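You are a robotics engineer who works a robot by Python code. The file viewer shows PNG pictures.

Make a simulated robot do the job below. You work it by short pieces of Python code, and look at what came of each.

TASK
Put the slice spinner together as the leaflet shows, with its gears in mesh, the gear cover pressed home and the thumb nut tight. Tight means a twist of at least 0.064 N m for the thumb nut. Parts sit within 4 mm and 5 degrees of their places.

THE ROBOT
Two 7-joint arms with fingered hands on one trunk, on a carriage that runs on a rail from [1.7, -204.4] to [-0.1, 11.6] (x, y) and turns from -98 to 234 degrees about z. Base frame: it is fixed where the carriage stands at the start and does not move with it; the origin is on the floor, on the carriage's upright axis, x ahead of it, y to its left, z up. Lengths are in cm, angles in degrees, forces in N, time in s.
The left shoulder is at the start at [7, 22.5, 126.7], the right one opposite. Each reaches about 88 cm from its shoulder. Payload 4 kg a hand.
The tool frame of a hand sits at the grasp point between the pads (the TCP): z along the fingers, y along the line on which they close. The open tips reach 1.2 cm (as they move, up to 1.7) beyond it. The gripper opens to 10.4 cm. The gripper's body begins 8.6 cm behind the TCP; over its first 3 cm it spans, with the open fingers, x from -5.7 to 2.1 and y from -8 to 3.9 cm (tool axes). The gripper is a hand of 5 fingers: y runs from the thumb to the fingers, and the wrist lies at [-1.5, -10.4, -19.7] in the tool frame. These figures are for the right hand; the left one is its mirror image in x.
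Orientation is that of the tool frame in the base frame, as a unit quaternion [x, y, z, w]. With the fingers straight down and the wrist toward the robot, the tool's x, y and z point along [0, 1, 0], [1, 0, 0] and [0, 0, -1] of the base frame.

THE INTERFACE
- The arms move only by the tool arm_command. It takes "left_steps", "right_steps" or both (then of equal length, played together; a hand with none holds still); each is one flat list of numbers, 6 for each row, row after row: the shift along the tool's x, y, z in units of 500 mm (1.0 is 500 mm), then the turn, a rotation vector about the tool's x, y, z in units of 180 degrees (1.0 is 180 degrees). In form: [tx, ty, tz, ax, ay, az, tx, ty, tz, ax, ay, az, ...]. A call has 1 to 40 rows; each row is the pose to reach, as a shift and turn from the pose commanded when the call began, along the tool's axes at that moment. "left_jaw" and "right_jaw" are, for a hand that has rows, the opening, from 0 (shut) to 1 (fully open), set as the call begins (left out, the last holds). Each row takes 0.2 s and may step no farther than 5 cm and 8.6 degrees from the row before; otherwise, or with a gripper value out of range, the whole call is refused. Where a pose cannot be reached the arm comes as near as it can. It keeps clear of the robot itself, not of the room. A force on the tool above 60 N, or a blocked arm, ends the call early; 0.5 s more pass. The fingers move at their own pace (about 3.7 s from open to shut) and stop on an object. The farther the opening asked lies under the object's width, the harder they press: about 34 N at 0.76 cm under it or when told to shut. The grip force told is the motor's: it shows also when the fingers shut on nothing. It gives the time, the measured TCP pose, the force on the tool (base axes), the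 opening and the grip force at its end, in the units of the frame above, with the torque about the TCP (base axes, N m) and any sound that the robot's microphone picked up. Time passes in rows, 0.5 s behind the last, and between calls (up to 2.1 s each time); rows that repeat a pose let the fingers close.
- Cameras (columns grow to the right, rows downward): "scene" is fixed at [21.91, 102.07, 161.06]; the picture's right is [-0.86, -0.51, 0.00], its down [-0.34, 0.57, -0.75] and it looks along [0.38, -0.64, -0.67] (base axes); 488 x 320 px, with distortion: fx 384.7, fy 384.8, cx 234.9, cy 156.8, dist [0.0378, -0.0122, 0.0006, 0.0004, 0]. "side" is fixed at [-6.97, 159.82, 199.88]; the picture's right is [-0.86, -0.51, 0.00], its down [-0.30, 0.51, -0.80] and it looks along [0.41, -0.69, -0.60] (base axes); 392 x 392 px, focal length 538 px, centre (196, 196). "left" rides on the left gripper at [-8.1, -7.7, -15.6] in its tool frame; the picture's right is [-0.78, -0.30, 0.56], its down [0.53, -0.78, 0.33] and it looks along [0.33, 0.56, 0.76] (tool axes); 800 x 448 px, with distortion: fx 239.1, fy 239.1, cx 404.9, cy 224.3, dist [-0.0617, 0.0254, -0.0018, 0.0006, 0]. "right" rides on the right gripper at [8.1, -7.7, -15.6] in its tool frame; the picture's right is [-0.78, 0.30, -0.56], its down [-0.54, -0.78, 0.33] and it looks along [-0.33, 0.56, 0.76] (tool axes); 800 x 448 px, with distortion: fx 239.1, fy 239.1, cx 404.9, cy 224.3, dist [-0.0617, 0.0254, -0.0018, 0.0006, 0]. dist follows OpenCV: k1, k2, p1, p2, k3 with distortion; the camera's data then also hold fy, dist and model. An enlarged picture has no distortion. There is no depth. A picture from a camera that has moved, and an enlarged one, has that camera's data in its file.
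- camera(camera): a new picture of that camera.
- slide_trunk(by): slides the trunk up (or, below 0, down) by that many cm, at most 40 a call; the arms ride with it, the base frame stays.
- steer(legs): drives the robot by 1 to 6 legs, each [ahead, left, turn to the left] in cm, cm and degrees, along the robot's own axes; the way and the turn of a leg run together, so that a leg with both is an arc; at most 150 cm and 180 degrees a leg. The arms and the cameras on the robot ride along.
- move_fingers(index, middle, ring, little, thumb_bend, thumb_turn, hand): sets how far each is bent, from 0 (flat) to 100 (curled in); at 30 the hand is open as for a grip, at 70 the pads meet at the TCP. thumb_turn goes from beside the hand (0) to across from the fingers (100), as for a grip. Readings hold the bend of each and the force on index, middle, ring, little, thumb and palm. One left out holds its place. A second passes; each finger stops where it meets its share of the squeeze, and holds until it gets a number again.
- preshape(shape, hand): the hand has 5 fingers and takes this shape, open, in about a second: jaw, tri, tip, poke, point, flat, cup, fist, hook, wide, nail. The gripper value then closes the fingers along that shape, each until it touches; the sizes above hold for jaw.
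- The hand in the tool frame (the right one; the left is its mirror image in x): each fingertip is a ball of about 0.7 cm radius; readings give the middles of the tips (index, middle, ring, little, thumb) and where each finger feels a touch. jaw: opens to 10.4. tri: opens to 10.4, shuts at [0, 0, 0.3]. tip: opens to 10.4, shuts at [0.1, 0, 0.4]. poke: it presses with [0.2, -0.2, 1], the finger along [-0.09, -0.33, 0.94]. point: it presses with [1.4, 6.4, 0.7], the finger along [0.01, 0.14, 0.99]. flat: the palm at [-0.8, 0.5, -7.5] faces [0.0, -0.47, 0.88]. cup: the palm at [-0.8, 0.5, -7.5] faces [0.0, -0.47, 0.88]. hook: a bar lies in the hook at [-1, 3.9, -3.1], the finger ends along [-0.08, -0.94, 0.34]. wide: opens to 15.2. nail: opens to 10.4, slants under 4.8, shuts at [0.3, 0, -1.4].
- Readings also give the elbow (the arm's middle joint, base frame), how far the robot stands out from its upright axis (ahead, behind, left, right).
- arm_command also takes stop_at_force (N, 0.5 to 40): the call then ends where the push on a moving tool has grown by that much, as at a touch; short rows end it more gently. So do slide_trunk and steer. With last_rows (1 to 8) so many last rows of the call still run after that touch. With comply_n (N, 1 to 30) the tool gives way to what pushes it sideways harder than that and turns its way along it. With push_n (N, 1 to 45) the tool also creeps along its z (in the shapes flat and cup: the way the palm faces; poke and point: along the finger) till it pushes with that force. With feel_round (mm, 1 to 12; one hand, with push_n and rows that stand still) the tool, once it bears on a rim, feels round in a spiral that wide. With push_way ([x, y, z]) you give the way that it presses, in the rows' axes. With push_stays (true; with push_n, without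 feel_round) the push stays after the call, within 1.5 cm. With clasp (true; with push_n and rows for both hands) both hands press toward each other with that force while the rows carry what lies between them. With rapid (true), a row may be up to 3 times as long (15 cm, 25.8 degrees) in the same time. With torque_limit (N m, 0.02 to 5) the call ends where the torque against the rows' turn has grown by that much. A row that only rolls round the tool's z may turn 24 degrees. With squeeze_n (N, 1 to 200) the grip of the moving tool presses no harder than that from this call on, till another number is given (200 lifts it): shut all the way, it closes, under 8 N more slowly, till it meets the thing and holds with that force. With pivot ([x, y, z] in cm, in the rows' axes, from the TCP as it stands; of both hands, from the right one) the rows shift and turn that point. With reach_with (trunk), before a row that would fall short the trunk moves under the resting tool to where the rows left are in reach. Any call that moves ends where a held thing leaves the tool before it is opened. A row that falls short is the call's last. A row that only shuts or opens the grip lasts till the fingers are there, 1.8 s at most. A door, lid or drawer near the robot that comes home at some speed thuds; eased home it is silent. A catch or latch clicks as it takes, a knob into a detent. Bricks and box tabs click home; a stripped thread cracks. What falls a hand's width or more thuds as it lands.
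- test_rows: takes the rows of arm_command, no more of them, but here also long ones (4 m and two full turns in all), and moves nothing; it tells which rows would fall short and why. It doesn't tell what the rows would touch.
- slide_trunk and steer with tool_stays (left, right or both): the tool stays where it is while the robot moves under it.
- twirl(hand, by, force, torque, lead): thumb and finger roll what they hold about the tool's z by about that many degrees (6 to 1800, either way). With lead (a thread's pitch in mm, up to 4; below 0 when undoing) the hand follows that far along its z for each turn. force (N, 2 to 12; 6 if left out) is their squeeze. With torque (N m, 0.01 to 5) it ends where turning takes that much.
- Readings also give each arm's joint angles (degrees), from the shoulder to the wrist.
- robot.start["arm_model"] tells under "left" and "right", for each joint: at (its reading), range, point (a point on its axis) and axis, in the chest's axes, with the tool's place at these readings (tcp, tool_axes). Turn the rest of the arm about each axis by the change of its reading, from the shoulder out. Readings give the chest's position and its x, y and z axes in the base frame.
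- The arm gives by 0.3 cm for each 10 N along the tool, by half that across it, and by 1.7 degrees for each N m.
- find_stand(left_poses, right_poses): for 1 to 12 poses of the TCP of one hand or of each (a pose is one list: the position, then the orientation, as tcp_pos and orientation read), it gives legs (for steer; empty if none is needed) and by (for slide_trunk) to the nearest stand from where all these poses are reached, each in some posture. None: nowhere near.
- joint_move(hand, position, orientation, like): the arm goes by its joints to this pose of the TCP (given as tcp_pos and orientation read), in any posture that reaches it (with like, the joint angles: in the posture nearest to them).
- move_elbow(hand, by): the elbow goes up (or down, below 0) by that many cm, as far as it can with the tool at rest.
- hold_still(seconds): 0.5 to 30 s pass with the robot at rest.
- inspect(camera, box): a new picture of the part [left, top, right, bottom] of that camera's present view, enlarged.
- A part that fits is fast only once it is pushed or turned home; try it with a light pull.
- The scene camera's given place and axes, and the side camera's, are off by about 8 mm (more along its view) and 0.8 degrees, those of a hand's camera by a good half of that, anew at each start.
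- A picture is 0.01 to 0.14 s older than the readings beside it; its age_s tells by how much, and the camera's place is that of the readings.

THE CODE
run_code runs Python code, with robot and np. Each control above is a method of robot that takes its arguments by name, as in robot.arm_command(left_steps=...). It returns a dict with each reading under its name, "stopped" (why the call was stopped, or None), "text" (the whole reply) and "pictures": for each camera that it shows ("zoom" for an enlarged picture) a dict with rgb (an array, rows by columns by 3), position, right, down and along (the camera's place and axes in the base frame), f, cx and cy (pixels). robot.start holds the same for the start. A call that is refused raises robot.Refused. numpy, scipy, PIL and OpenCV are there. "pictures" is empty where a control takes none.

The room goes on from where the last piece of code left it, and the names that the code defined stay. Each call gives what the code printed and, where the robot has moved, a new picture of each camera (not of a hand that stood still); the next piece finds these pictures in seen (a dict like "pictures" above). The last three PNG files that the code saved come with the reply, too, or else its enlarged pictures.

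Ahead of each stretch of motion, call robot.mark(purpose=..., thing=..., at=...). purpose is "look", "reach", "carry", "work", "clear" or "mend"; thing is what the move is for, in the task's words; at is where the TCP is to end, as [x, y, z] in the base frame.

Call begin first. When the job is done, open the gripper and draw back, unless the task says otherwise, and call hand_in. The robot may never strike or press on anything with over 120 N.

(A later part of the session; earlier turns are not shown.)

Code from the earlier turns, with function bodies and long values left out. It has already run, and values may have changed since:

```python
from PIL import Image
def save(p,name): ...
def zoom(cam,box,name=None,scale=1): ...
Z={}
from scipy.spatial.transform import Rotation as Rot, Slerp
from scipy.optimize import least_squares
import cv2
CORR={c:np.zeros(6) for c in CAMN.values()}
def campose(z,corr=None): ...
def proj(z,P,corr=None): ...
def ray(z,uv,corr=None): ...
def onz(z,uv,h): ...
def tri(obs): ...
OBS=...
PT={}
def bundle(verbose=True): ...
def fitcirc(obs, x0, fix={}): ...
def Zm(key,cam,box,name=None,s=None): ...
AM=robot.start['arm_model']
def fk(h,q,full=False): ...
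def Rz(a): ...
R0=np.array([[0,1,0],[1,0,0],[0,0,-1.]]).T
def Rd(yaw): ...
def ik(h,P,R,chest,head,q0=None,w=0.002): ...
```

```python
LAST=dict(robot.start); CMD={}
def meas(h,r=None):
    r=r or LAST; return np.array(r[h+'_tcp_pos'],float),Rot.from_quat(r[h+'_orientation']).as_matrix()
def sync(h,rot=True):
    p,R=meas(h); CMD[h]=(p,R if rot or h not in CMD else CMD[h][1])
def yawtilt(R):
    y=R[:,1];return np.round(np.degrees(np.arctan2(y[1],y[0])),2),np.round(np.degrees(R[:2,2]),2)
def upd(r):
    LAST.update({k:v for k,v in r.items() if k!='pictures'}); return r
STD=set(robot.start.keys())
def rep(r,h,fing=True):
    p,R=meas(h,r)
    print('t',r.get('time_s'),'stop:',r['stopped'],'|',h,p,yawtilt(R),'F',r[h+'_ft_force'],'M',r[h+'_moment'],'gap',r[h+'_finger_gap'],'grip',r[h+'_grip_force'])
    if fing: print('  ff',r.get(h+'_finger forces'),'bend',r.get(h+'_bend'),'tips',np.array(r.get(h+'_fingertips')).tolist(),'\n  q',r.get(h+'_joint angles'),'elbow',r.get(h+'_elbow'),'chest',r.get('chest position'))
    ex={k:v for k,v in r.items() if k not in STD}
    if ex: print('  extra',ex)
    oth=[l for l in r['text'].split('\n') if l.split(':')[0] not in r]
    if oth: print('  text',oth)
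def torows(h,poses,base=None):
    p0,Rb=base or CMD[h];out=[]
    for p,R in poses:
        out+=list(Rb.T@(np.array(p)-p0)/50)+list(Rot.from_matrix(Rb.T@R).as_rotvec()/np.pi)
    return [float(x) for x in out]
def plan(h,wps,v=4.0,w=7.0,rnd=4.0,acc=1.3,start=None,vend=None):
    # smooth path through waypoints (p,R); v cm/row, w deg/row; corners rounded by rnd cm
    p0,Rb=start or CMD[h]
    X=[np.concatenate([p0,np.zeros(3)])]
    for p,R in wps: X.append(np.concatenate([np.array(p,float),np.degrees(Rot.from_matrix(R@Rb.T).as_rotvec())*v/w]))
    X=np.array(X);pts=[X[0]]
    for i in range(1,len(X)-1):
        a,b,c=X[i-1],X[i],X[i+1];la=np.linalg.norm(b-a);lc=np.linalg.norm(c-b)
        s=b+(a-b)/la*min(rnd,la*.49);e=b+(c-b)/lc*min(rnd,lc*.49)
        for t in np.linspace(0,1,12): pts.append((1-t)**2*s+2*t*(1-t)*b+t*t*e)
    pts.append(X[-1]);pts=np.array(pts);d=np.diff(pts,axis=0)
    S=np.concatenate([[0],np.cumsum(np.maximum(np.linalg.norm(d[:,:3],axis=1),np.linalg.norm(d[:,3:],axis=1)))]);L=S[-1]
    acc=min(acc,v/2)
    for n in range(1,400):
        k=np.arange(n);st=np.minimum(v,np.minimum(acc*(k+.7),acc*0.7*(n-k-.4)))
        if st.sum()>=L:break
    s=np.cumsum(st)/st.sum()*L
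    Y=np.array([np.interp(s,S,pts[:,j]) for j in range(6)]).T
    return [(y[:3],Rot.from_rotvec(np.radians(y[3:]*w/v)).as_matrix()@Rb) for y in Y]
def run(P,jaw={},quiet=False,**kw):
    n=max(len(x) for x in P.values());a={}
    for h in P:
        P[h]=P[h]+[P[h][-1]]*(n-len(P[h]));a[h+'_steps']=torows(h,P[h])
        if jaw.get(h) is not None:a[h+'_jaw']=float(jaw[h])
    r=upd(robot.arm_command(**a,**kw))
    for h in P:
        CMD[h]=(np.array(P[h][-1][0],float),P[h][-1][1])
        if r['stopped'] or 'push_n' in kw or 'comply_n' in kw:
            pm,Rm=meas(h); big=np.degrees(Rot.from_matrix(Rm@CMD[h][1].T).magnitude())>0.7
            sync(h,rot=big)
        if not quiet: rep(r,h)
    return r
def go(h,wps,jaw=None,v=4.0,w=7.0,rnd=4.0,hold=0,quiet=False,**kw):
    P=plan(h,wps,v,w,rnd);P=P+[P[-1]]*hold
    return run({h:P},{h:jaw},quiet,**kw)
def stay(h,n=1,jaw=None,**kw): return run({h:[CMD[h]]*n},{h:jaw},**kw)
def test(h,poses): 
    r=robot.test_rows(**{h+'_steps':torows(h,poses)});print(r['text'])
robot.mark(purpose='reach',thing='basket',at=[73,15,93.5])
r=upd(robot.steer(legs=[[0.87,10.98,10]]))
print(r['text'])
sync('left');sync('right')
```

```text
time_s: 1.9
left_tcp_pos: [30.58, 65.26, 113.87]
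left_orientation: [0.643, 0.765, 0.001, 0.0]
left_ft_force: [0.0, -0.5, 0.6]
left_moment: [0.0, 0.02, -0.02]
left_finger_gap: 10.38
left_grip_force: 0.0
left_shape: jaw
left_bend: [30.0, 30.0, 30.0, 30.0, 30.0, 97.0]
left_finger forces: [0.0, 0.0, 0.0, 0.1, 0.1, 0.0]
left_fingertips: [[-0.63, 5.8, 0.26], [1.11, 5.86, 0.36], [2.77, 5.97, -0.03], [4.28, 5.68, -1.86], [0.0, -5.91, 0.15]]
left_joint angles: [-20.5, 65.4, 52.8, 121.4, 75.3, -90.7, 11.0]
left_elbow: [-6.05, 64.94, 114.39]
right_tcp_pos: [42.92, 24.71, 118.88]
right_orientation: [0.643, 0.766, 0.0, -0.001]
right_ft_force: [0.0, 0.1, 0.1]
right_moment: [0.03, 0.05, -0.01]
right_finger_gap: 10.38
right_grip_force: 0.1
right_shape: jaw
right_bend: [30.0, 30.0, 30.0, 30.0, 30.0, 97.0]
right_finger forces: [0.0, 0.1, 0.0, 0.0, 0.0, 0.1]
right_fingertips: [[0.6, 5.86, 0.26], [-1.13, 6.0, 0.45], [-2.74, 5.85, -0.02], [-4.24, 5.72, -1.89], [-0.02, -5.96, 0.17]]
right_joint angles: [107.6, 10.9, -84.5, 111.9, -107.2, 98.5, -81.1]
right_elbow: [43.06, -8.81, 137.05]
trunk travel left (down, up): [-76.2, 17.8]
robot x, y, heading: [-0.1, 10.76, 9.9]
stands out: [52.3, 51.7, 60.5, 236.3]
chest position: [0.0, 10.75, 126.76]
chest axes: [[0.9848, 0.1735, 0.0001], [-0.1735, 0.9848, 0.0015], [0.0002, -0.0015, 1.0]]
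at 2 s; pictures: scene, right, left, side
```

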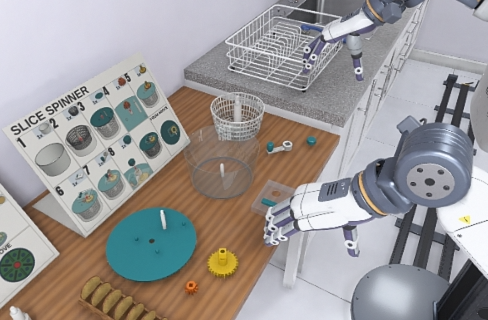

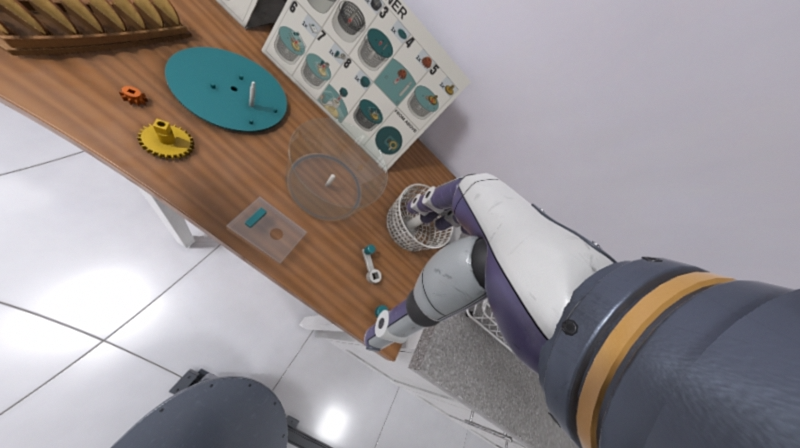

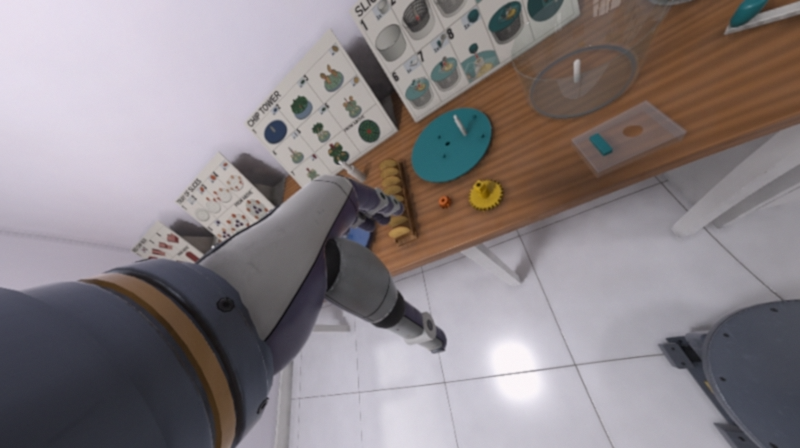

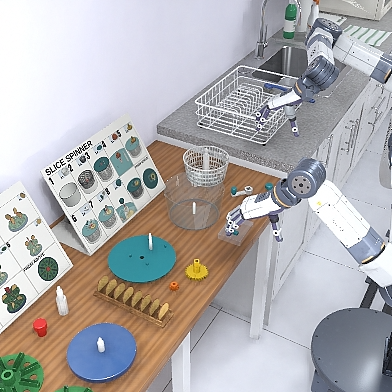

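```python
def fullpic(cam):
    p=robot.camera(camera=cam)['pictures'][cam];return dict(p,cam=cam,s=1)
def projfull(p,P):
    c,R=campose(p);q=(np.atleast_2d(P)-c)@R
    K=np.array([[p['f'],0,p['cx']],[0,p.get('fy',p['f']),p['cy']],[0,0,1.]])
    return cv2.projectPoints(q.astype(float),np.zeros(3),np.zeros(3),K,np.array(p.get('dist',np.zeros(5)),float))[0][:,0]
def look(key,cam,P,rad,name=None,s=None):
    p=fullpic(cam);P=np.array(P,float);c,R=campose(p)
    d=(P-c)/np.linalg.norm(P-c);a=np.cross(d,R[:,1]);a/=np.linalg.norm(a);b=np.cross(d,a)
    t=np.linspace(0,2*np.pi,16)[:,None];uv=projfull(p,P+rad*(np.cos(t)*a+np.sin(t)*b))
    H,W=p['rgb'].shape[:2];lo=np.maximum(uv.min(0),0);hi=np.minimum(uv.max(0),[W,H])
    z=Zm(key,cam,[lo[0],lo[1],np.ceil(hi[0]),np.ceil(hi[1])],name,s)
    if cam in('left','right'): z['tool']=meas(cam)
    return z
look('r2_lid','right',[61,63,87],13,'a.png');look('r2_mid','right',[56,30,87],14,'b.png');look('l2_lid','left',[60,63,87],13,'c.png')
```

```text
at 2 s; pictures: a.png, b.png, c.png
```

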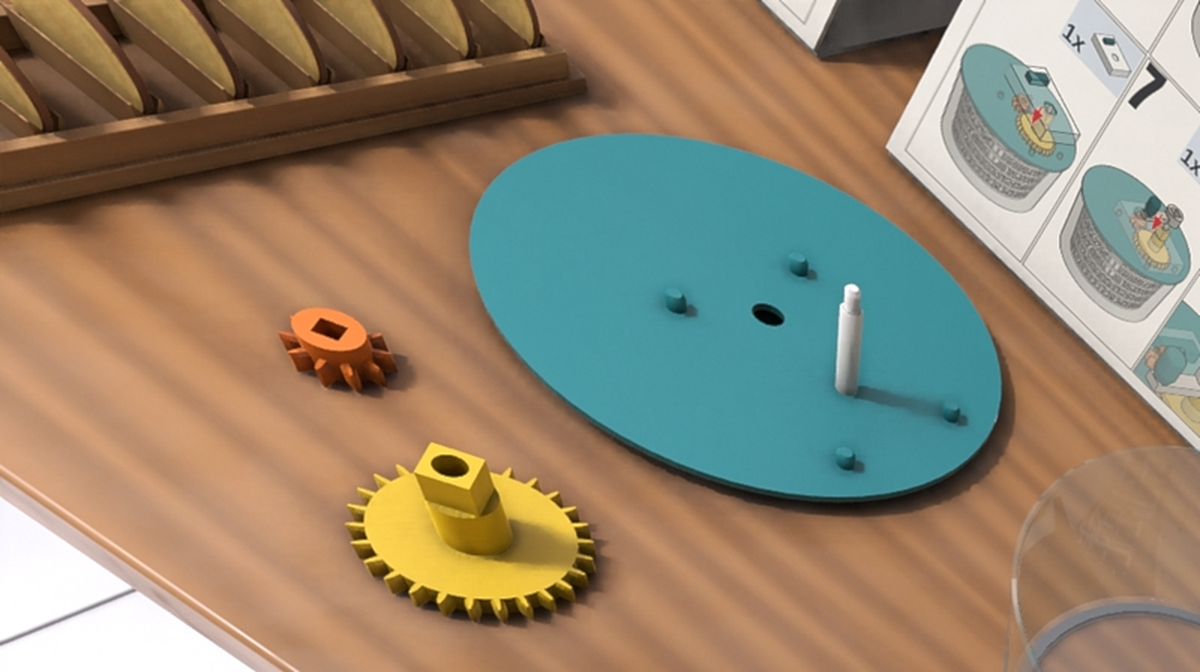

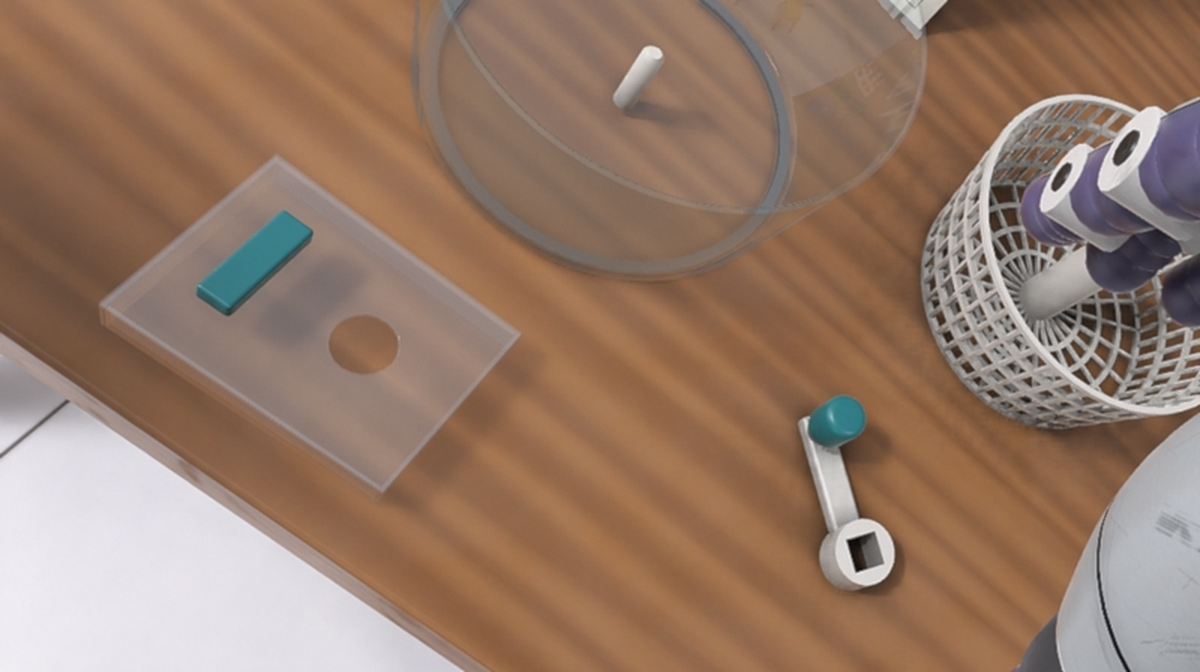

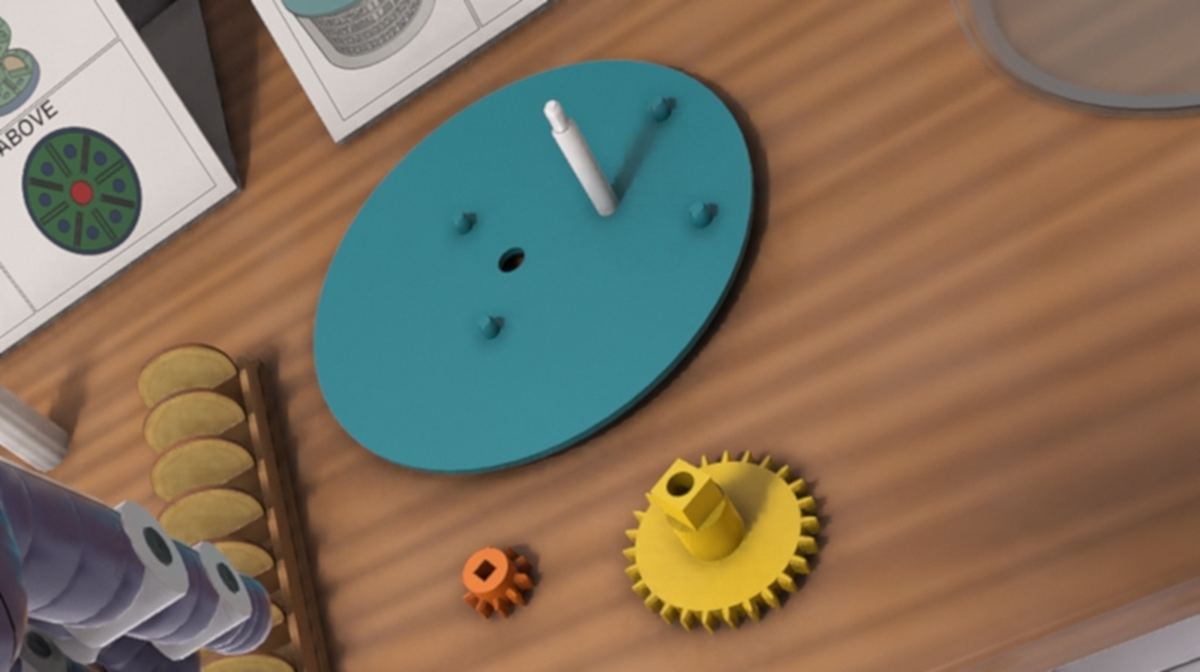

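```python
look('l2_mid','left',[56,38,87],12,'a.png');look('l2_gears','left',[51.5,65,87],6,'b.png');look('s2_crank','scene',[53.5,15.5,87],6,'c.png')
```

```text
at 2 s; pictures: a.png, b.png, c.png
```

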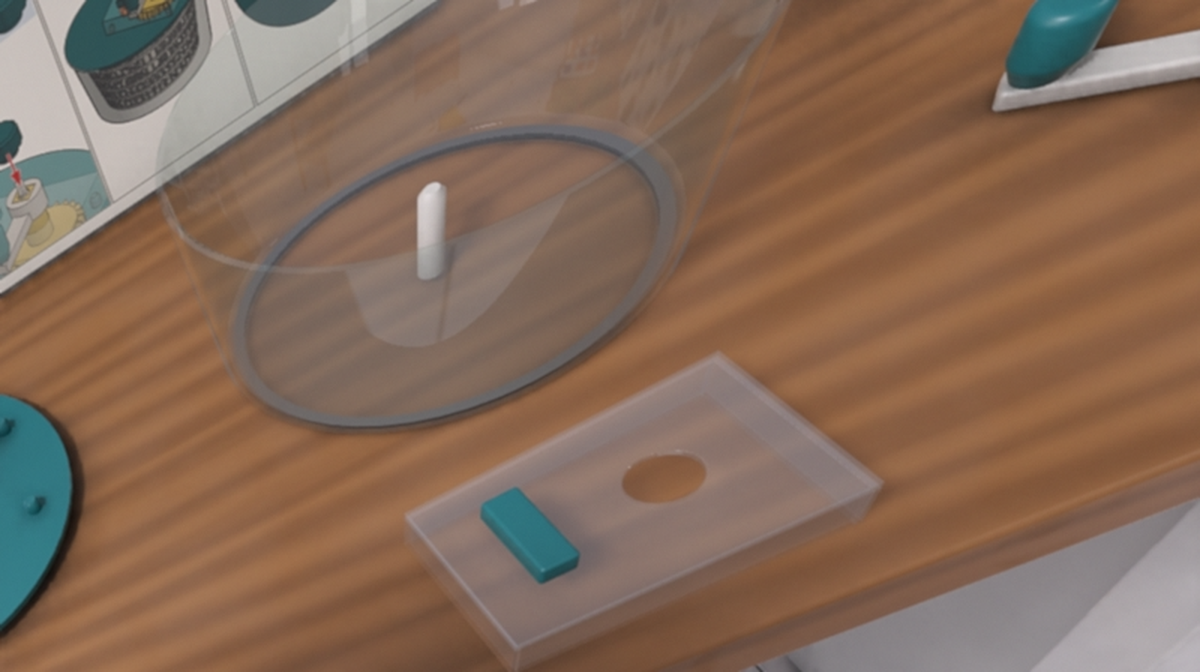

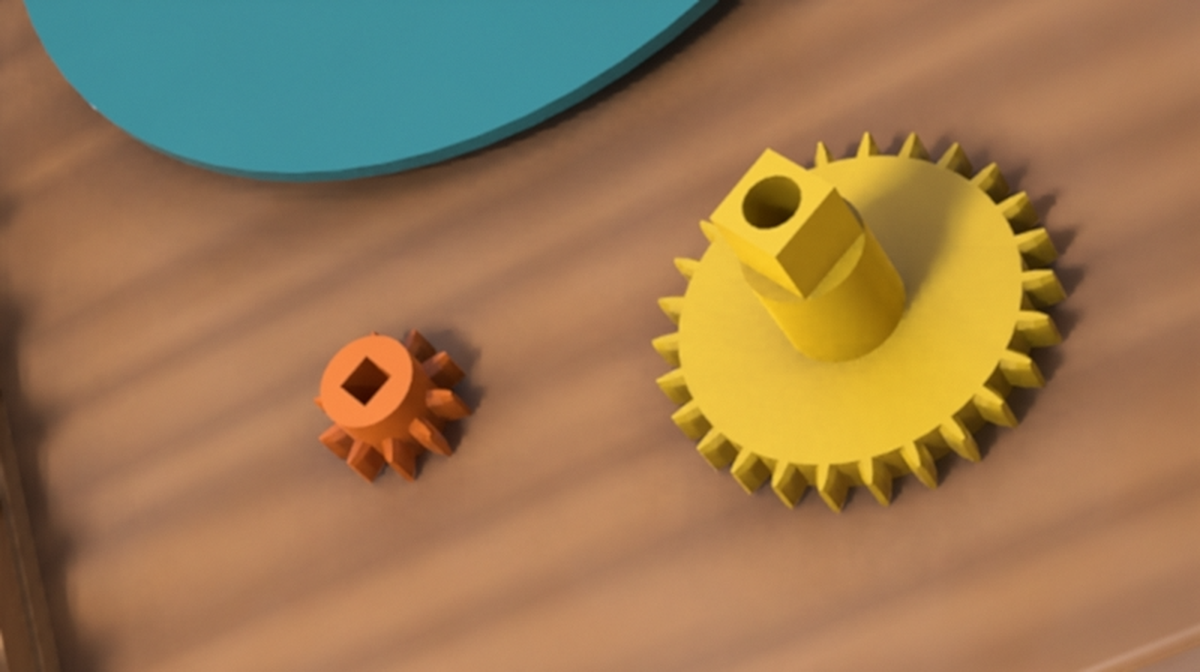

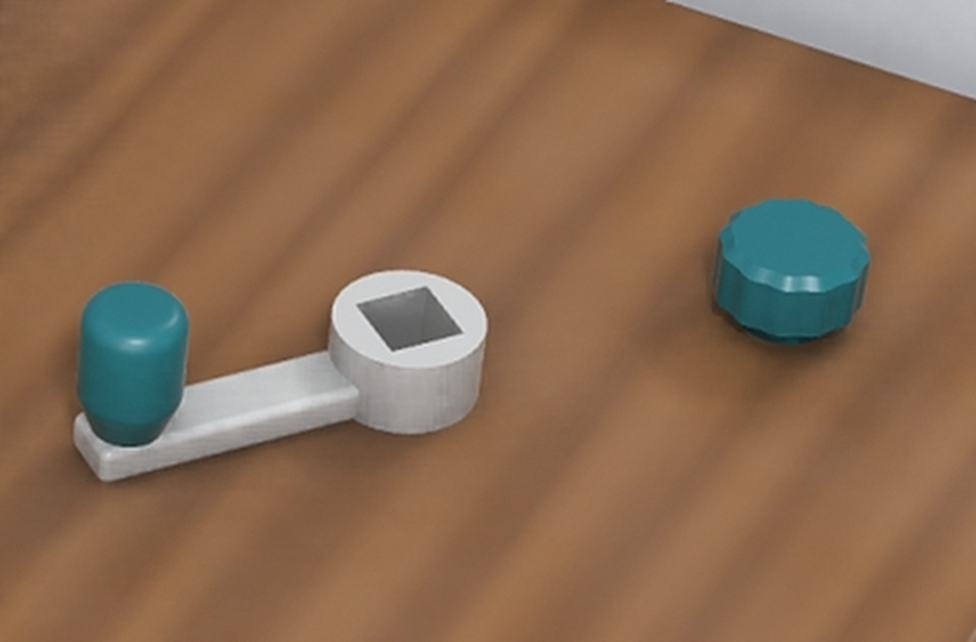

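```python
def add(k,**pts):
    for n,uv in pts.items(): OBS.setdefault(n,{})[k]=uv
add('r2_lid',post_top=(852,289),lid_hole=(768,314),gear_top=(450,465),pinion_top=(329,329),peg_b=(845,451),leaf2=(887,149),post_base=(846,388))
add('r2_mid',pin_top=(654,53),cov_hole=(364,344),cov_a=(521,334),cov_b=(382,492),cov_c=(99,305),cov_d=(277,154),crank_hole=(865,551))
add('l2_lid',post_top=(551,106),lid_hole=(511,259),gear_top=(680,484),pinion_top=(485,570),leaf2=(337,142))
add('l2_mid',pin_top=(433,187),cov_hole=(664,477),cov_a=(719,352),cov_b=(884,483),cov_c=(516,650),cov_d=(405,517))
add('l2_gears',gear_top=(771.5,202),pinion_top=(365.5,381))
add('s2_crank',crank_hole=(410,319),nut_top=(794,235))
def stance(z): return (z['cam'],)+tuple(np.round(z['position'],2))
NUI={}
def campose(z,corr=None):
    cc=(CORR if corr is None else corr);c=cc[z['cam']]
    st=stance(z); c=c+(cc.get(st,0) if corr is not None else NUI.get(st,0))
    if 'Rn' not in z:
        R=np.array([z['right'],z['down'],z['along']]).T;U,_,Vt=np.linalg.svd(R);z['Rn']=U@Vt
    R=z['Rn']
    return np.array(z['position'])+R@c[:3], R@cv2.Rodrigues(np.radians(c[3:]))[0]
def bundle(verbose=True,only=None):
    names=[n for n in OBS if len(OBS[n])>1]; cams=list(CORR)
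    sts=sorted({stance(Z[k]) for n in names for k in OBS[n] if Z[k]['cam'] in('left','right')})
    keys=cams+sts;m=6*len(keys)
    x0=np.concatenate([CORR[c] for c in cams]+[NUI.get(s,np.zeros(6)) for s in sts]+[tri(OBS[n]) for n in names])
    def res(x):
        corr={c:x[6*i:6*i+6] for i,c in enumerate(keys)};out=[]
        for c in cams: out.append(corr[c]/(np.array([.5,.5,.8,.5,.5,.5])*(0.55 if c in('left','right') else 1)))
        for s in sts: out.append(corr[s]/np.array([.04,.04,.04,.07,.07,.07]))
        for j,n in enumerate(names):
            P=x[m+3*j:m+3+3*j]
            for k,uv in OBS[n].items():
                z=Z[k]; out.append((proj(k,P,corr)-uv)/np.hypot(1.0,z['f']*z['s']*0.0002))
        return np.concatenate(out)
    r=least_squares(res,x0,loss='soft_l1',f_scale=2,max_nfev=15)
    for i,c in enumerate(keys): (CORR if c in cams else NUI)[c]=r.x[6*i:6*i+6]
    for j,n in enumerate(names): PT[n]=r.x[m+3*j:m+3+3*j]
    if verbose:
        for c in cams: print(c,CORR[c])
        for s in sts: print(s[0],np.array(s[1:]),NUI[s])
        for n in names:
            if only is None or n in only: print(n,PT[n],np.round([np.linalg.norm(proj(k,PT[n])-uv) for k,uv in OBS[n].items()],1))
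bundle()
test('right',plan('right',[([72,15.5,105],Rd(20)),([73,15.05,100],Rd(20))]))
test('right',[([73,15,93.3],Rd(20)),([73,15,107],Rd(20)),([65,37.2,107],Rd(30)),([65,37.2,94],Rd(30))])
```

```text
right [-0.01  0.08 -0.14 -0.16  0.02  0.37]
left [-0.14  0.02 -0.2  -0.01  0.05 -0.53]
scene [-0.75 -0.03  0.88  0.64  0.09  0.01]
side [ 0.26  0.32  0.06 -0.11  0.24 -0.13]
left [ 24.25  55.99 129.22] [-0.01  0.   -0.01 -0.01 -0.02 -0.02]
left [ 31.84  40.33 129.22] [ 0.01 -0.    0.01  0.01  0.02 -0.01]
right [ 33.86  31.26 134.37] [ 0.02  0.   -0.03 -0.01  0.01  0.02]
right [ 36.87  14.32 134.35] [-0.02  0.    0.02 -0.   -0.01  0.  ]
pin_top [64.89 37.12 90.79] [0.6 0.7 0.9 1.1 0.8 0.5]
pin_base [64.93 37.17 86.29] [0.9 1.7 0.5 0.7]
shaft_top [72.85 15.05 97.58] [0.9 1.4 1.3 1.3]
cov_hole [48.6  36.9  87.85] [0.7 0.8 0.9 0.4 0.4 0.5]
cov_a [52.62 33.19 87.85] [1.6 0.4 1.4 0.6 0.7 0.3]
cov_b [44.9  32.83 87.77] [2.5 1.6 0.8 1.9 1.  1.3]
cov_c [44.45 43.56 87.79] [1.5 1.9 0.9 1.5 1.6 2.1]
cov_d [52.18 43.91 87.78] [0.4 0.4 0.5 0.7 1.3 2.3]
crank_hole [54.74 16.26 87.39] [0.3 0.7 0.4 1.1 1.9]
gear_top [50.1  60.75 90.69] [0.7 0.9 0.2 0.8 0.2 0.5]
pinion_top [52.65 69.21 87.37] [0.4 0.2 0.9 0.1 0.2 0. ]
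peg_b [63.63 56.75 87.7 ] [0.3 0.8 1.4 1. ]
nut_top [49.29 10.72 87.74] [0.9 0.2 1.6]
post_base [67.01 59.86 86.85] [0.6 0.8 0.1 0.6]
post_top [67.   59.83 93.11] [0.5 1.  0.9 0.4]
lid_hole [67.23 64.39 86.92] [0.1 0.4 0.3 0.2]
leaf [81.39 29.09 86.25] [1.5 4.  0.9 0.8]
leaf2 [81.81 71.   86.12] [0. 0.]
every row is in reach
right fingertips at the last pose, as now bent (base frame): [[78.2, 17.7, 99.7], [78.9, 16.2, 99.6], [79.5, 14.6, 100.0], [79.8, 13.1, 101.9], [67.4, 13.2, 99.8]]
every row is in reach
right fingertips at the last pose, as now bent (base frame): [[69.7, 40.7, 93.7], [70.6, 39.3, 93.6], [71.5, 37.8, 94.0], [72.1, 36.4, 95.9], [59.9, 34.4, 93.8]]
at 2 s; pictures: scene, side
```

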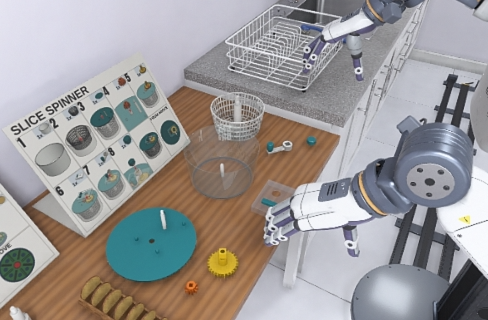

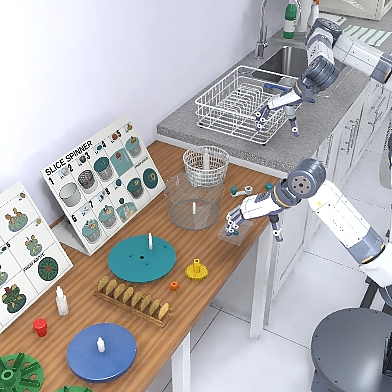

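```python
robot.mark(purpose='reach',thing='basket',at=[72.9,15.05,93.3])
r=upd(robot.preshape(shape='tri',hand='right'));rep(r,'right')
CMD['right']=(meas('right')[0],Rd(10.0))
r=go('right',[([71.5,15.4,106],Rd(20)),([72.9,15.05,100.5],Rd(20))],jaw=0.48,rnd=5)
look('r3_hand','right',[72.9,15.05,98],6.5,'a.png');look('s3_hand','scene',[72.9,15.05,100],8,'b.png');look('r3_bowl','right',[65,37,89],10,'c.png')
```

```text
t 2.8 stop: None | right [ 42.88  24.99 118.76] (np.float64(9.98), array([-0.07, -0.09])) F [0.8, 1.2, -1.0] M [0.0, -0.01, 0.0] gap 10.19 grip 0.0
  ff [0.0, 0.0, 0.0, 0.0, 0.0, 0.0] bend [31.0, 30.0, 94.0, 92.0, 30.0, 97.0] tips [[0.83, 5.86, 0.26], [-0.88, 5.86, 0.39], [-2.51, -0.63, -5.31], [-3.7, -0.95, -5.57], [-0.02, -5.96, 0.17]] 
  q [107.6, 10.9, -84.5, 111.9, -107.2, 98.5, -81.1] elbow [43.06, -8.81, 137.05] chest [-0.18, 11.14, 126.73]
t 5.8 stop: None | right [ 72.9   14.98 100.52] (np.float64(20.11), array([-0.38, -0.15])) F [0.4, 0.4, 0.0] M [-0.02, 0.02, 0.01] gap 4.97 grip 0.0
  ff [0.0, 0.0, 0.0, 0.1, 0.0, 0.0] bend [51.0, 51.0, 95.0, 96.0, 50.0, 100.0] tips [[0.81, 3.12, 0.45], [-0.89, 3.24, 0.35], [-2.56, -0.62, -5.5], [-3.73, -0.84, -6.15], [0.06, -3.23, 0.27]] 
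  q [86.0, 22.4, -94.6, 68.2, -116.7, 54.7, -134.4] elbow [44.44, -15.17, 124.41] chest [-0.17, 11.1, 126.73]
  extra {"right joints allow a turn about the tool's z of": [80.0, -20.0]}
at 6 s; pictures: scene, right, side, a.png, b.png, c.png
```

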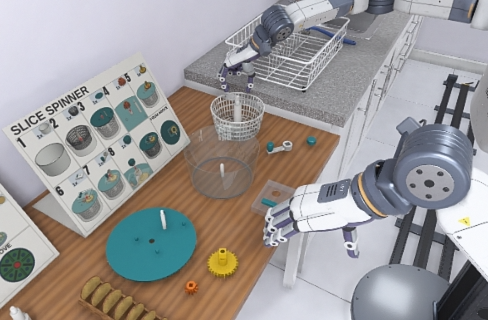

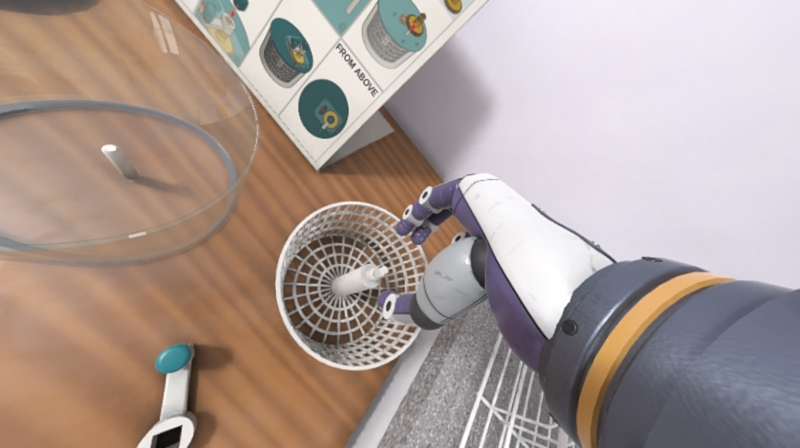

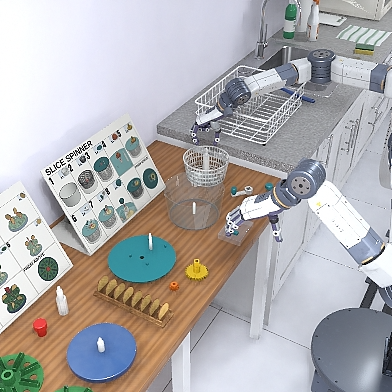

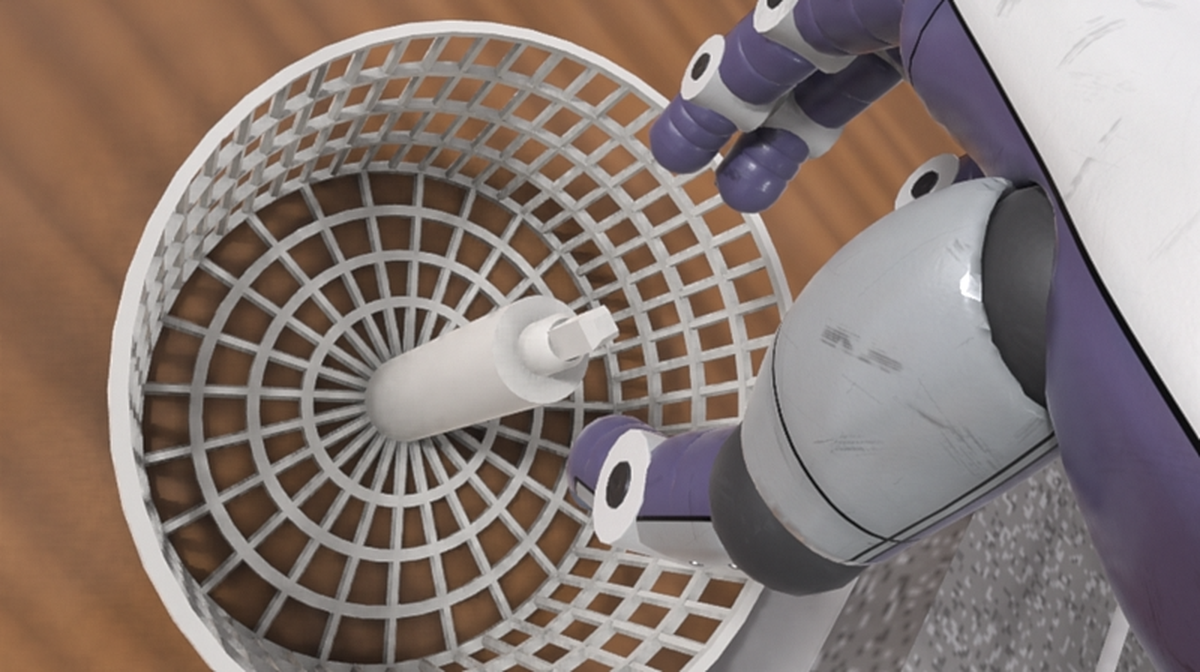

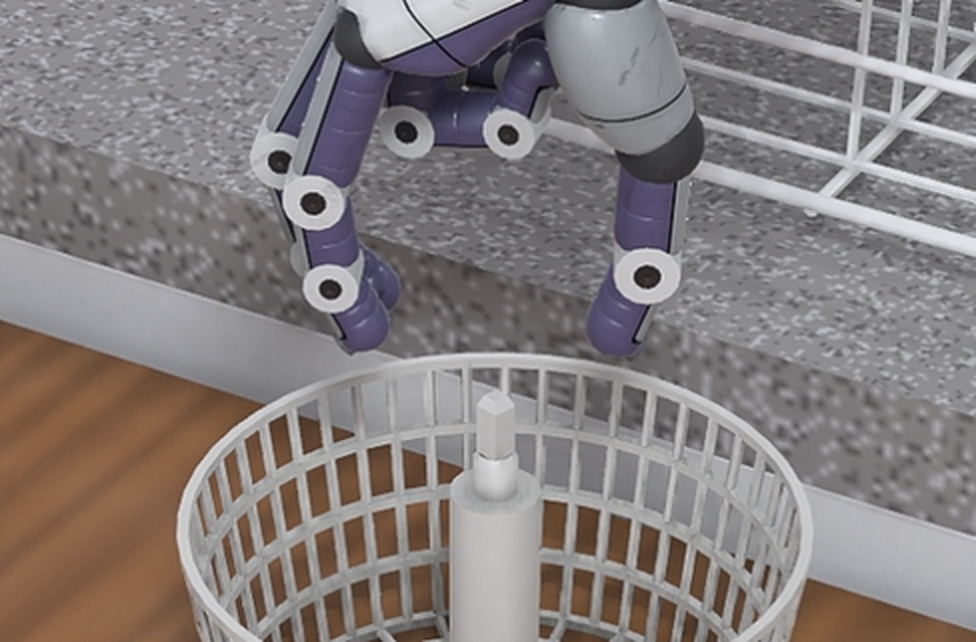

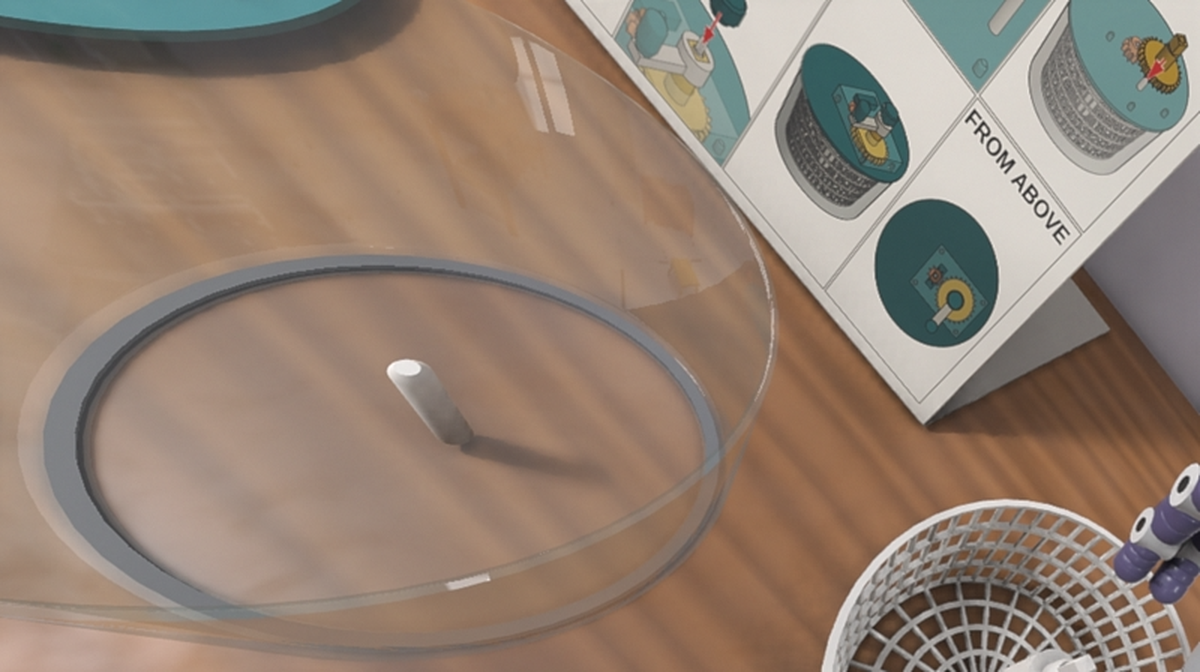

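```python
add('r3_hand',shaft_top=(599,328));add('r3_bowl',pin_top=(407,367),leaf=(924,427))
bundle(only=['pin_top','shaft_top','crank_hole','post_top','lid_hole'])
def img(k): 
    z=Z[k];return np.array(Image.fromarray(z['rgb']).resize((int(z['rgb'].shape[1]*z['s']),int(z['rgb'].shape[0]*z['s'])),Image.LANCZOS))
def draw(k,curves,name,col=(255,0,0)):
    im=img(k)
    for c in curves:
        uv=np.atleast_2d(proj(k,np.array(c)))-0.5
        if len(uv)==1: cv2.circle(im,tuple(int(x) for x in np.round(uv[0]*16)),32,col,-1,cv2.LINE_AA,4)
        else: cv2.polylines(im,[np.round(uv*16).astype(np.int32)],False,col,1,cv2.LINE_AA,4)
    Image.fromarray(im).save(name)
def circ(c,r,n=(0,0,1),N=60):
    n=np.array(n,float);n/=np.linalg.norm(n);a=np.cross([0,1,0.01],n);a/=np.linalg.norm(a);b=np.cross(n,a);t=np.linspace(0,2*np.pi,N+1)[:,None]
    return np.array(c)+r*(np.cos(t)*a+np.sin(t)*b)
def tips(h):
    p,R=meas(h);return p+np.array(LAST[h+'_fingertips'])@R.T
def tipcurves(k,h): return [circ(t,0.7,t-campose(Z[k])[0]) for t in tips(h)[[0,1,4]]]
look('r3_tips','right',[72.9,15.05,99.5],4.2)
draw('r3_tips',tipcurves('r3_tips','right'),'a.png');draw('s3_hand',tipcurves('s3_hand','right'),'b.png')
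look('r3_crank','right',[56.5,18.5,87],5,'c.png')
```

```text
right [ 0.08 -0.01  0.02 -0.33 -0.    0.31]
left [-0.09 -0.07 -0.02 -0.09  0.16 -0.47]
scene [-1.06  0.    0.87  0.58  0.21 -0.08]
side [-0.1   0.31 -0.24 -0.17  0.31 -0.21]
left [ 24.25  55.99 129.22] [-0.01  0.01 -0.01 -0.03 -0.03 -0.01]
left [ 31.84  40.33 129.22] [ 0.01 -0.01  0.01  0.02  0.04 -0.01]
right [ 33.86  31.26 134.37] [ 0.    0.01 -0.01 -0.04 -0.01  0.02]
right [ 36.87  14.32 134.35] [-0.01  0.01  0.04 -0.04  0.01 -0.01]
right [ 62.82  19.74 116.02] [ 0.01 -0.02 -0.02  0.06 -0.01  0.  ]
pin_top [65.1  37.01 90.42] [1.1 0.7 0.3 0.9 0.9 0.5 0.6]
shaft_top [73.08 14.85 97.24] [1.1 1.5 1.6 1.5 0.1]
crank_hole [54.87 16.07 87.04] [0.4 0.7 0.5 0.9 2. ]
post_top [67.21 59.8  92.74] [0.5 1.  0.8 0.4]
lid_hole [67.43 64.37 86.52] [0.1 0.4 0.3 0.1]
at 6 s; pictures: a.png, b.png, c.png
```

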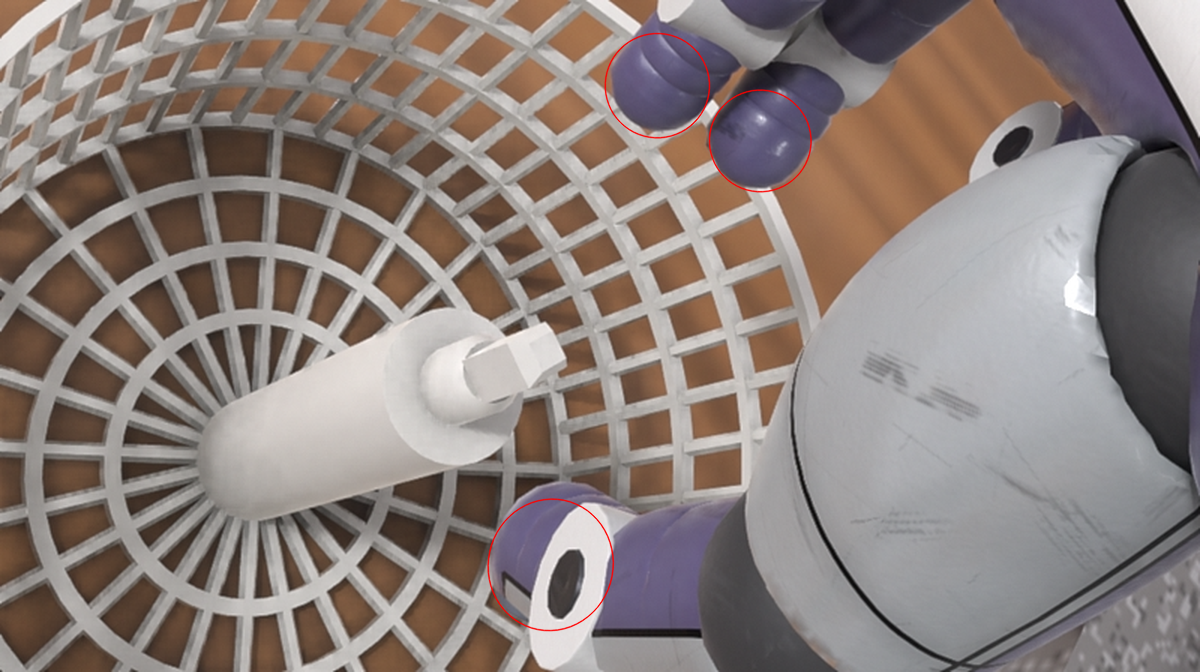

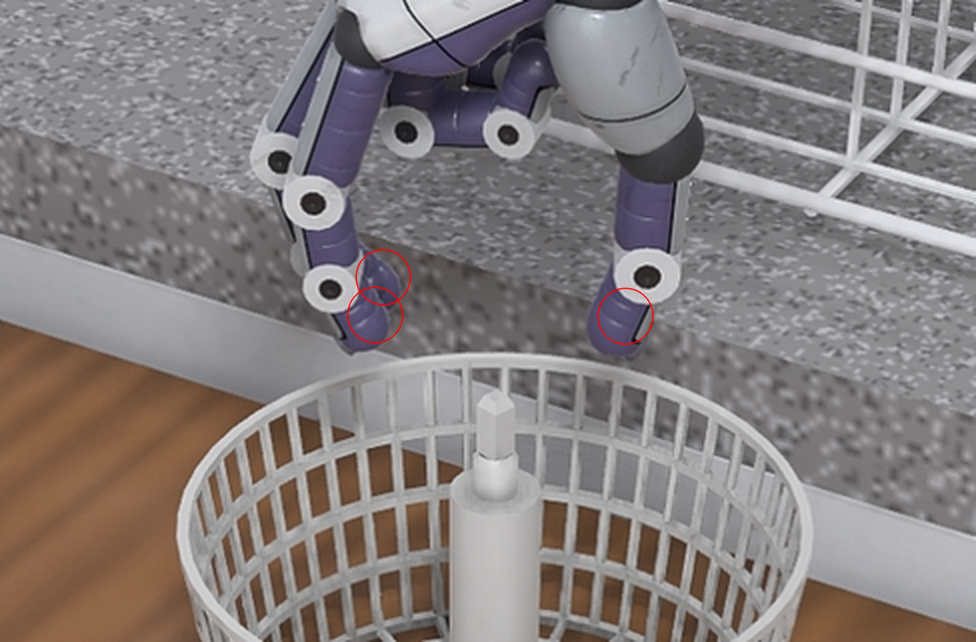

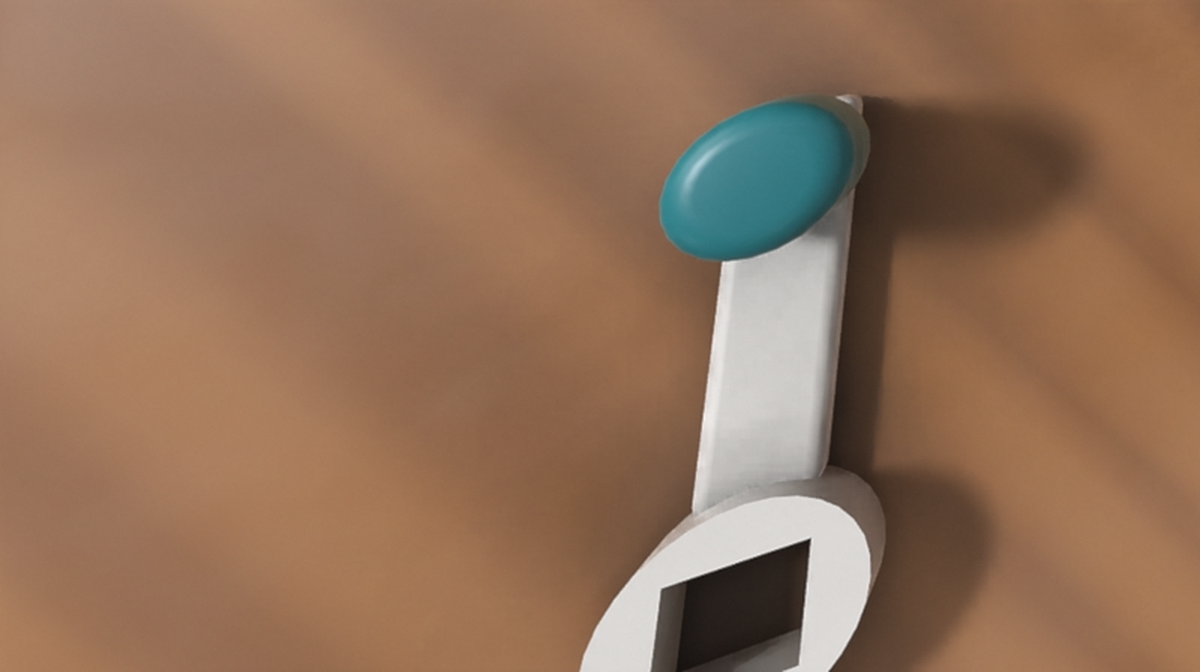

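```python
look('d3_hand','side',[72.9,15.05,100],10,'a.png')
add('r3_tips',f1_th=(566,584),f1_ring=(1013,146),f1_it=(659,83),f1_mt=(760,140))
add('r3_hand',f1_idip=(701,66))
add('s3_hand',f1_th=(646,276),f1_ring=(406,132),f1_idip=(330,289),f1_it=(363,322),f1_mt=(374,285))
KNOWN={'f1_it':(tips('right')[0],0.07),'f1_mt':(tips('right')[1],0.07)}
def bundle(verbose=True,only=None,sp=.04,sa=.07):
    names=[n for n in OBS if len(OBS[n])>1 or n in KNOWN]; cams=list(CORR)
    sts=sorted({stance(Z[k]) for n in names for k in OBS[n] if Z[k]['cam'] in('left','right')})
    keys=cams+sts;m=6*len(keys)
    x0=np.concatenate([CORR[c] for c in cams]+[NUI.get(s,np.zeros(6)) for s in sts]+[KNOWN[n][0] if n in KNOWN else tri(OBS[n]) for n in names])
    byk={}
    for j,n in enumerate(names):
        for k,uv in OBS[n].items(): byk.setdefault(k,[]).append((j,uv))
    byk={k:(np.array([a for a,b in v]),np.array([b for a,b in v])) for k,v in byk.items()}
    def res(x):
        corr={c:x[6*i:6*i+6] for i,c in enumerate(keys)};out=[];P=x[m:].reshape(-1,3)
        for c in cams: out.append(corr[c]/(np.array([.5,.5,.8,.5,.5,.5])*(0.55 if c in('left','right') else 1)))
        for s in sts: out.append(corr[s]/np.array([sp]*3+[sa]*3))
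        for n,(p,s) in KNOWN.items(): out.append((P[names.index(n)]-p)/s)
        for k,(j,uv) in byk.items():
            z=Z[k]; out.append(((proj(k,P[j],corr)-uv)/np.hypot(1.0,z['f']*z['s']*0.0002)).ravel())
        return np.concatenate(out)
    r=least_squares(res,x0,max_nfev=25)
    r=least_squares(res,r.x,loss='soft_l1',f_scale=2.5,max_nfev=15)
    for i,c in enumerate(keys): (CORR if c in cams else NUI)[c]=r.x[6*i:6*i+6]
    for j,n in enumerate(names): PT[n]=r.x[m+3*j:m+3+3*j]
    if verbose:
        C=np.sqrt(np.diag(np.linalg.inv(r.jac.T@r.jac)));print('cost',r.cost,len(r.fun)-len(r.x))
        for i,c in enumerate(cams): print(c,CORR[c],C[6*i:6*i+6])
        for s in sts: print(s[0],np.array(s[1:]),NUI[s])
        for j,n in enumerate(names):
            e=np.round([np.linalg.norm(proj(k,PT[n])-uv) for k,uv in OBS[n].items()],1)
            if only is None or n in only or e.max()>3: print(n,PT[n],C[m+3*j:m+3*j+3],e,(PT[n]-KNOWN[n][0]) if n in KNOWN else '')
bundle()
```

```text
cost 51.592272199703224 135
right [ 0.05 -0.01 -0.38 -0.36  0.05  0.29] [0.08 0.08 0.1  0.11 0.11 0.12]
left [-0.23  0.02 -0.32 -0.07  0.21 -0.48] [0.12 0.11 0.11 0.12 0.12 0.11]
scene [-0.94 -0.08  0.73  0.62  0.27 -0.09] [0.22 0.23 0.2  0.11 0.11 0.13]
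side [-0.04  0.26 -0.2  -0.13  0.37 -0.23] [0.34 0.35 0.35 0.11 0.11 0.15]
left [ 24.25  55.99 129.22] [-0.01  0.   -0.   -0.02 -0.03 -0.01]
left [ 31.84  40.33 129.22] [ 0.01 -0.   -0.    0.02  0.05 -0.01]
right [ 33.86  31.26 134.37] [ 0.    0.01 -0.   -0.05  0.01  0.03]
right [ 36.87  14.32 134.35] [ 0.    0.02  0.04 -0.04  0.02 -0.01]
right [ 62.82  19.74 116.02] [-0.   -0.03 -0.04  0.07 -0.03  0.  ]
pin_top [64.82 37.02 90.77] [0.08 0.07 0.08] [1.4 0.7 0.2 0.8 0.8 0.6 0.7] 
pin_base [64.82 37.07 86.28] [0.08 0.08 0.09] [0.9 1.7 0.6 0.7] 
shaft_top [72.76 14.93 97.62] [0.07 0.06 0.08] [1.  1.6 1.6 1.5 0.2] 
cov_hole [48.46 36.83 87.91] [0.08 0.08 0.09] [0.7 0.8 1.  0.3 0.3 0.6] 
cov_a [52.49 33.1  87.89] [0.08 0.08 0.09] [1.6 0.4 1.4 0.6 0.8 0.3] 
cov_b [44.75 32.75 87.84] [0.08 0.08 0.09] [2.4 1.6 0.7 1.8 0.8 1.4] 
cov_c [44.32 43.5  87.84] [0.09 0.09 0.1 ] [1.6 1.9 0.9 1.5 1.7 2. ] 
cov_d [52.06 43.84 87.81] [0.09 0.08 0.09] [0.4 0.3 0.5 0.7 1.2 2.3] 
crank_hole [54.59 16.14 87.44] [0.08 0.07 0.09] [0.4 0.6 0.5 0.9 2.1] 
gear_top [50.   60.71 90.7 ] [0.1  0.1  0.11] [0.6 0.8 0.2 0.6 0.2 0.5] 
pinion_top [52.56 69.17 87.36] [0.11 0.11 0.12] [0.4 0.2 0.8 0.1 0.2 0.1] 
peg_b [63.54 56.67 87.66] [0.1  0.09 0.1 ] [0.3 0.9 1.3 1.4] 
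nut_top [49.12 10.59 87.82] [0.08 0.08 0.11] [1.  0.2 1.6] 
post_base [66.93 59.79 86.79] [0.1  0.09 0.11] [0.7 0.8 0.2 0.8] 
post_top [66.93 59.78 93.08] [0.1  0.09 0.11] [0.4 0.9 0.8 0.4] 
lid_hole [67.15 64.33 86.87] [0.11 0.1  0.12] [0.2 0.4 0.2 0.1] 
leaf [81.28 28.96 86.19] [0.09 0.07 0.09] [2.  3.5 1.3 1.  1.4] 
leaf2 [81.8  70.95 85.98] [0.2  0.14 0.19] [0.2 0.2] 
f1_th [ 68.83  14.32 102.19] [0.06 0.06 0.08] [0.1 0.5] 
f1_ring [ 76.13  13.82 103.93] [0.08 0.06 0.08] [0.2 0.5] 
f1_it [ 75.58  16.82 100.04] [0.05 0.05 0.06] [0.5 1.9] [ 0.03  0.01 -0.01]
f1_mt [ 76.24  15.24 100.14] [0.05 0.05 0.06] [0.2 0.4] [-0.   -0.02 -0.01]
f1_idip [ 75.98  17.83 101.44] [0.07 0.06 0.07] [0.2 0.5]
at 6 s; pictures: a.png
```

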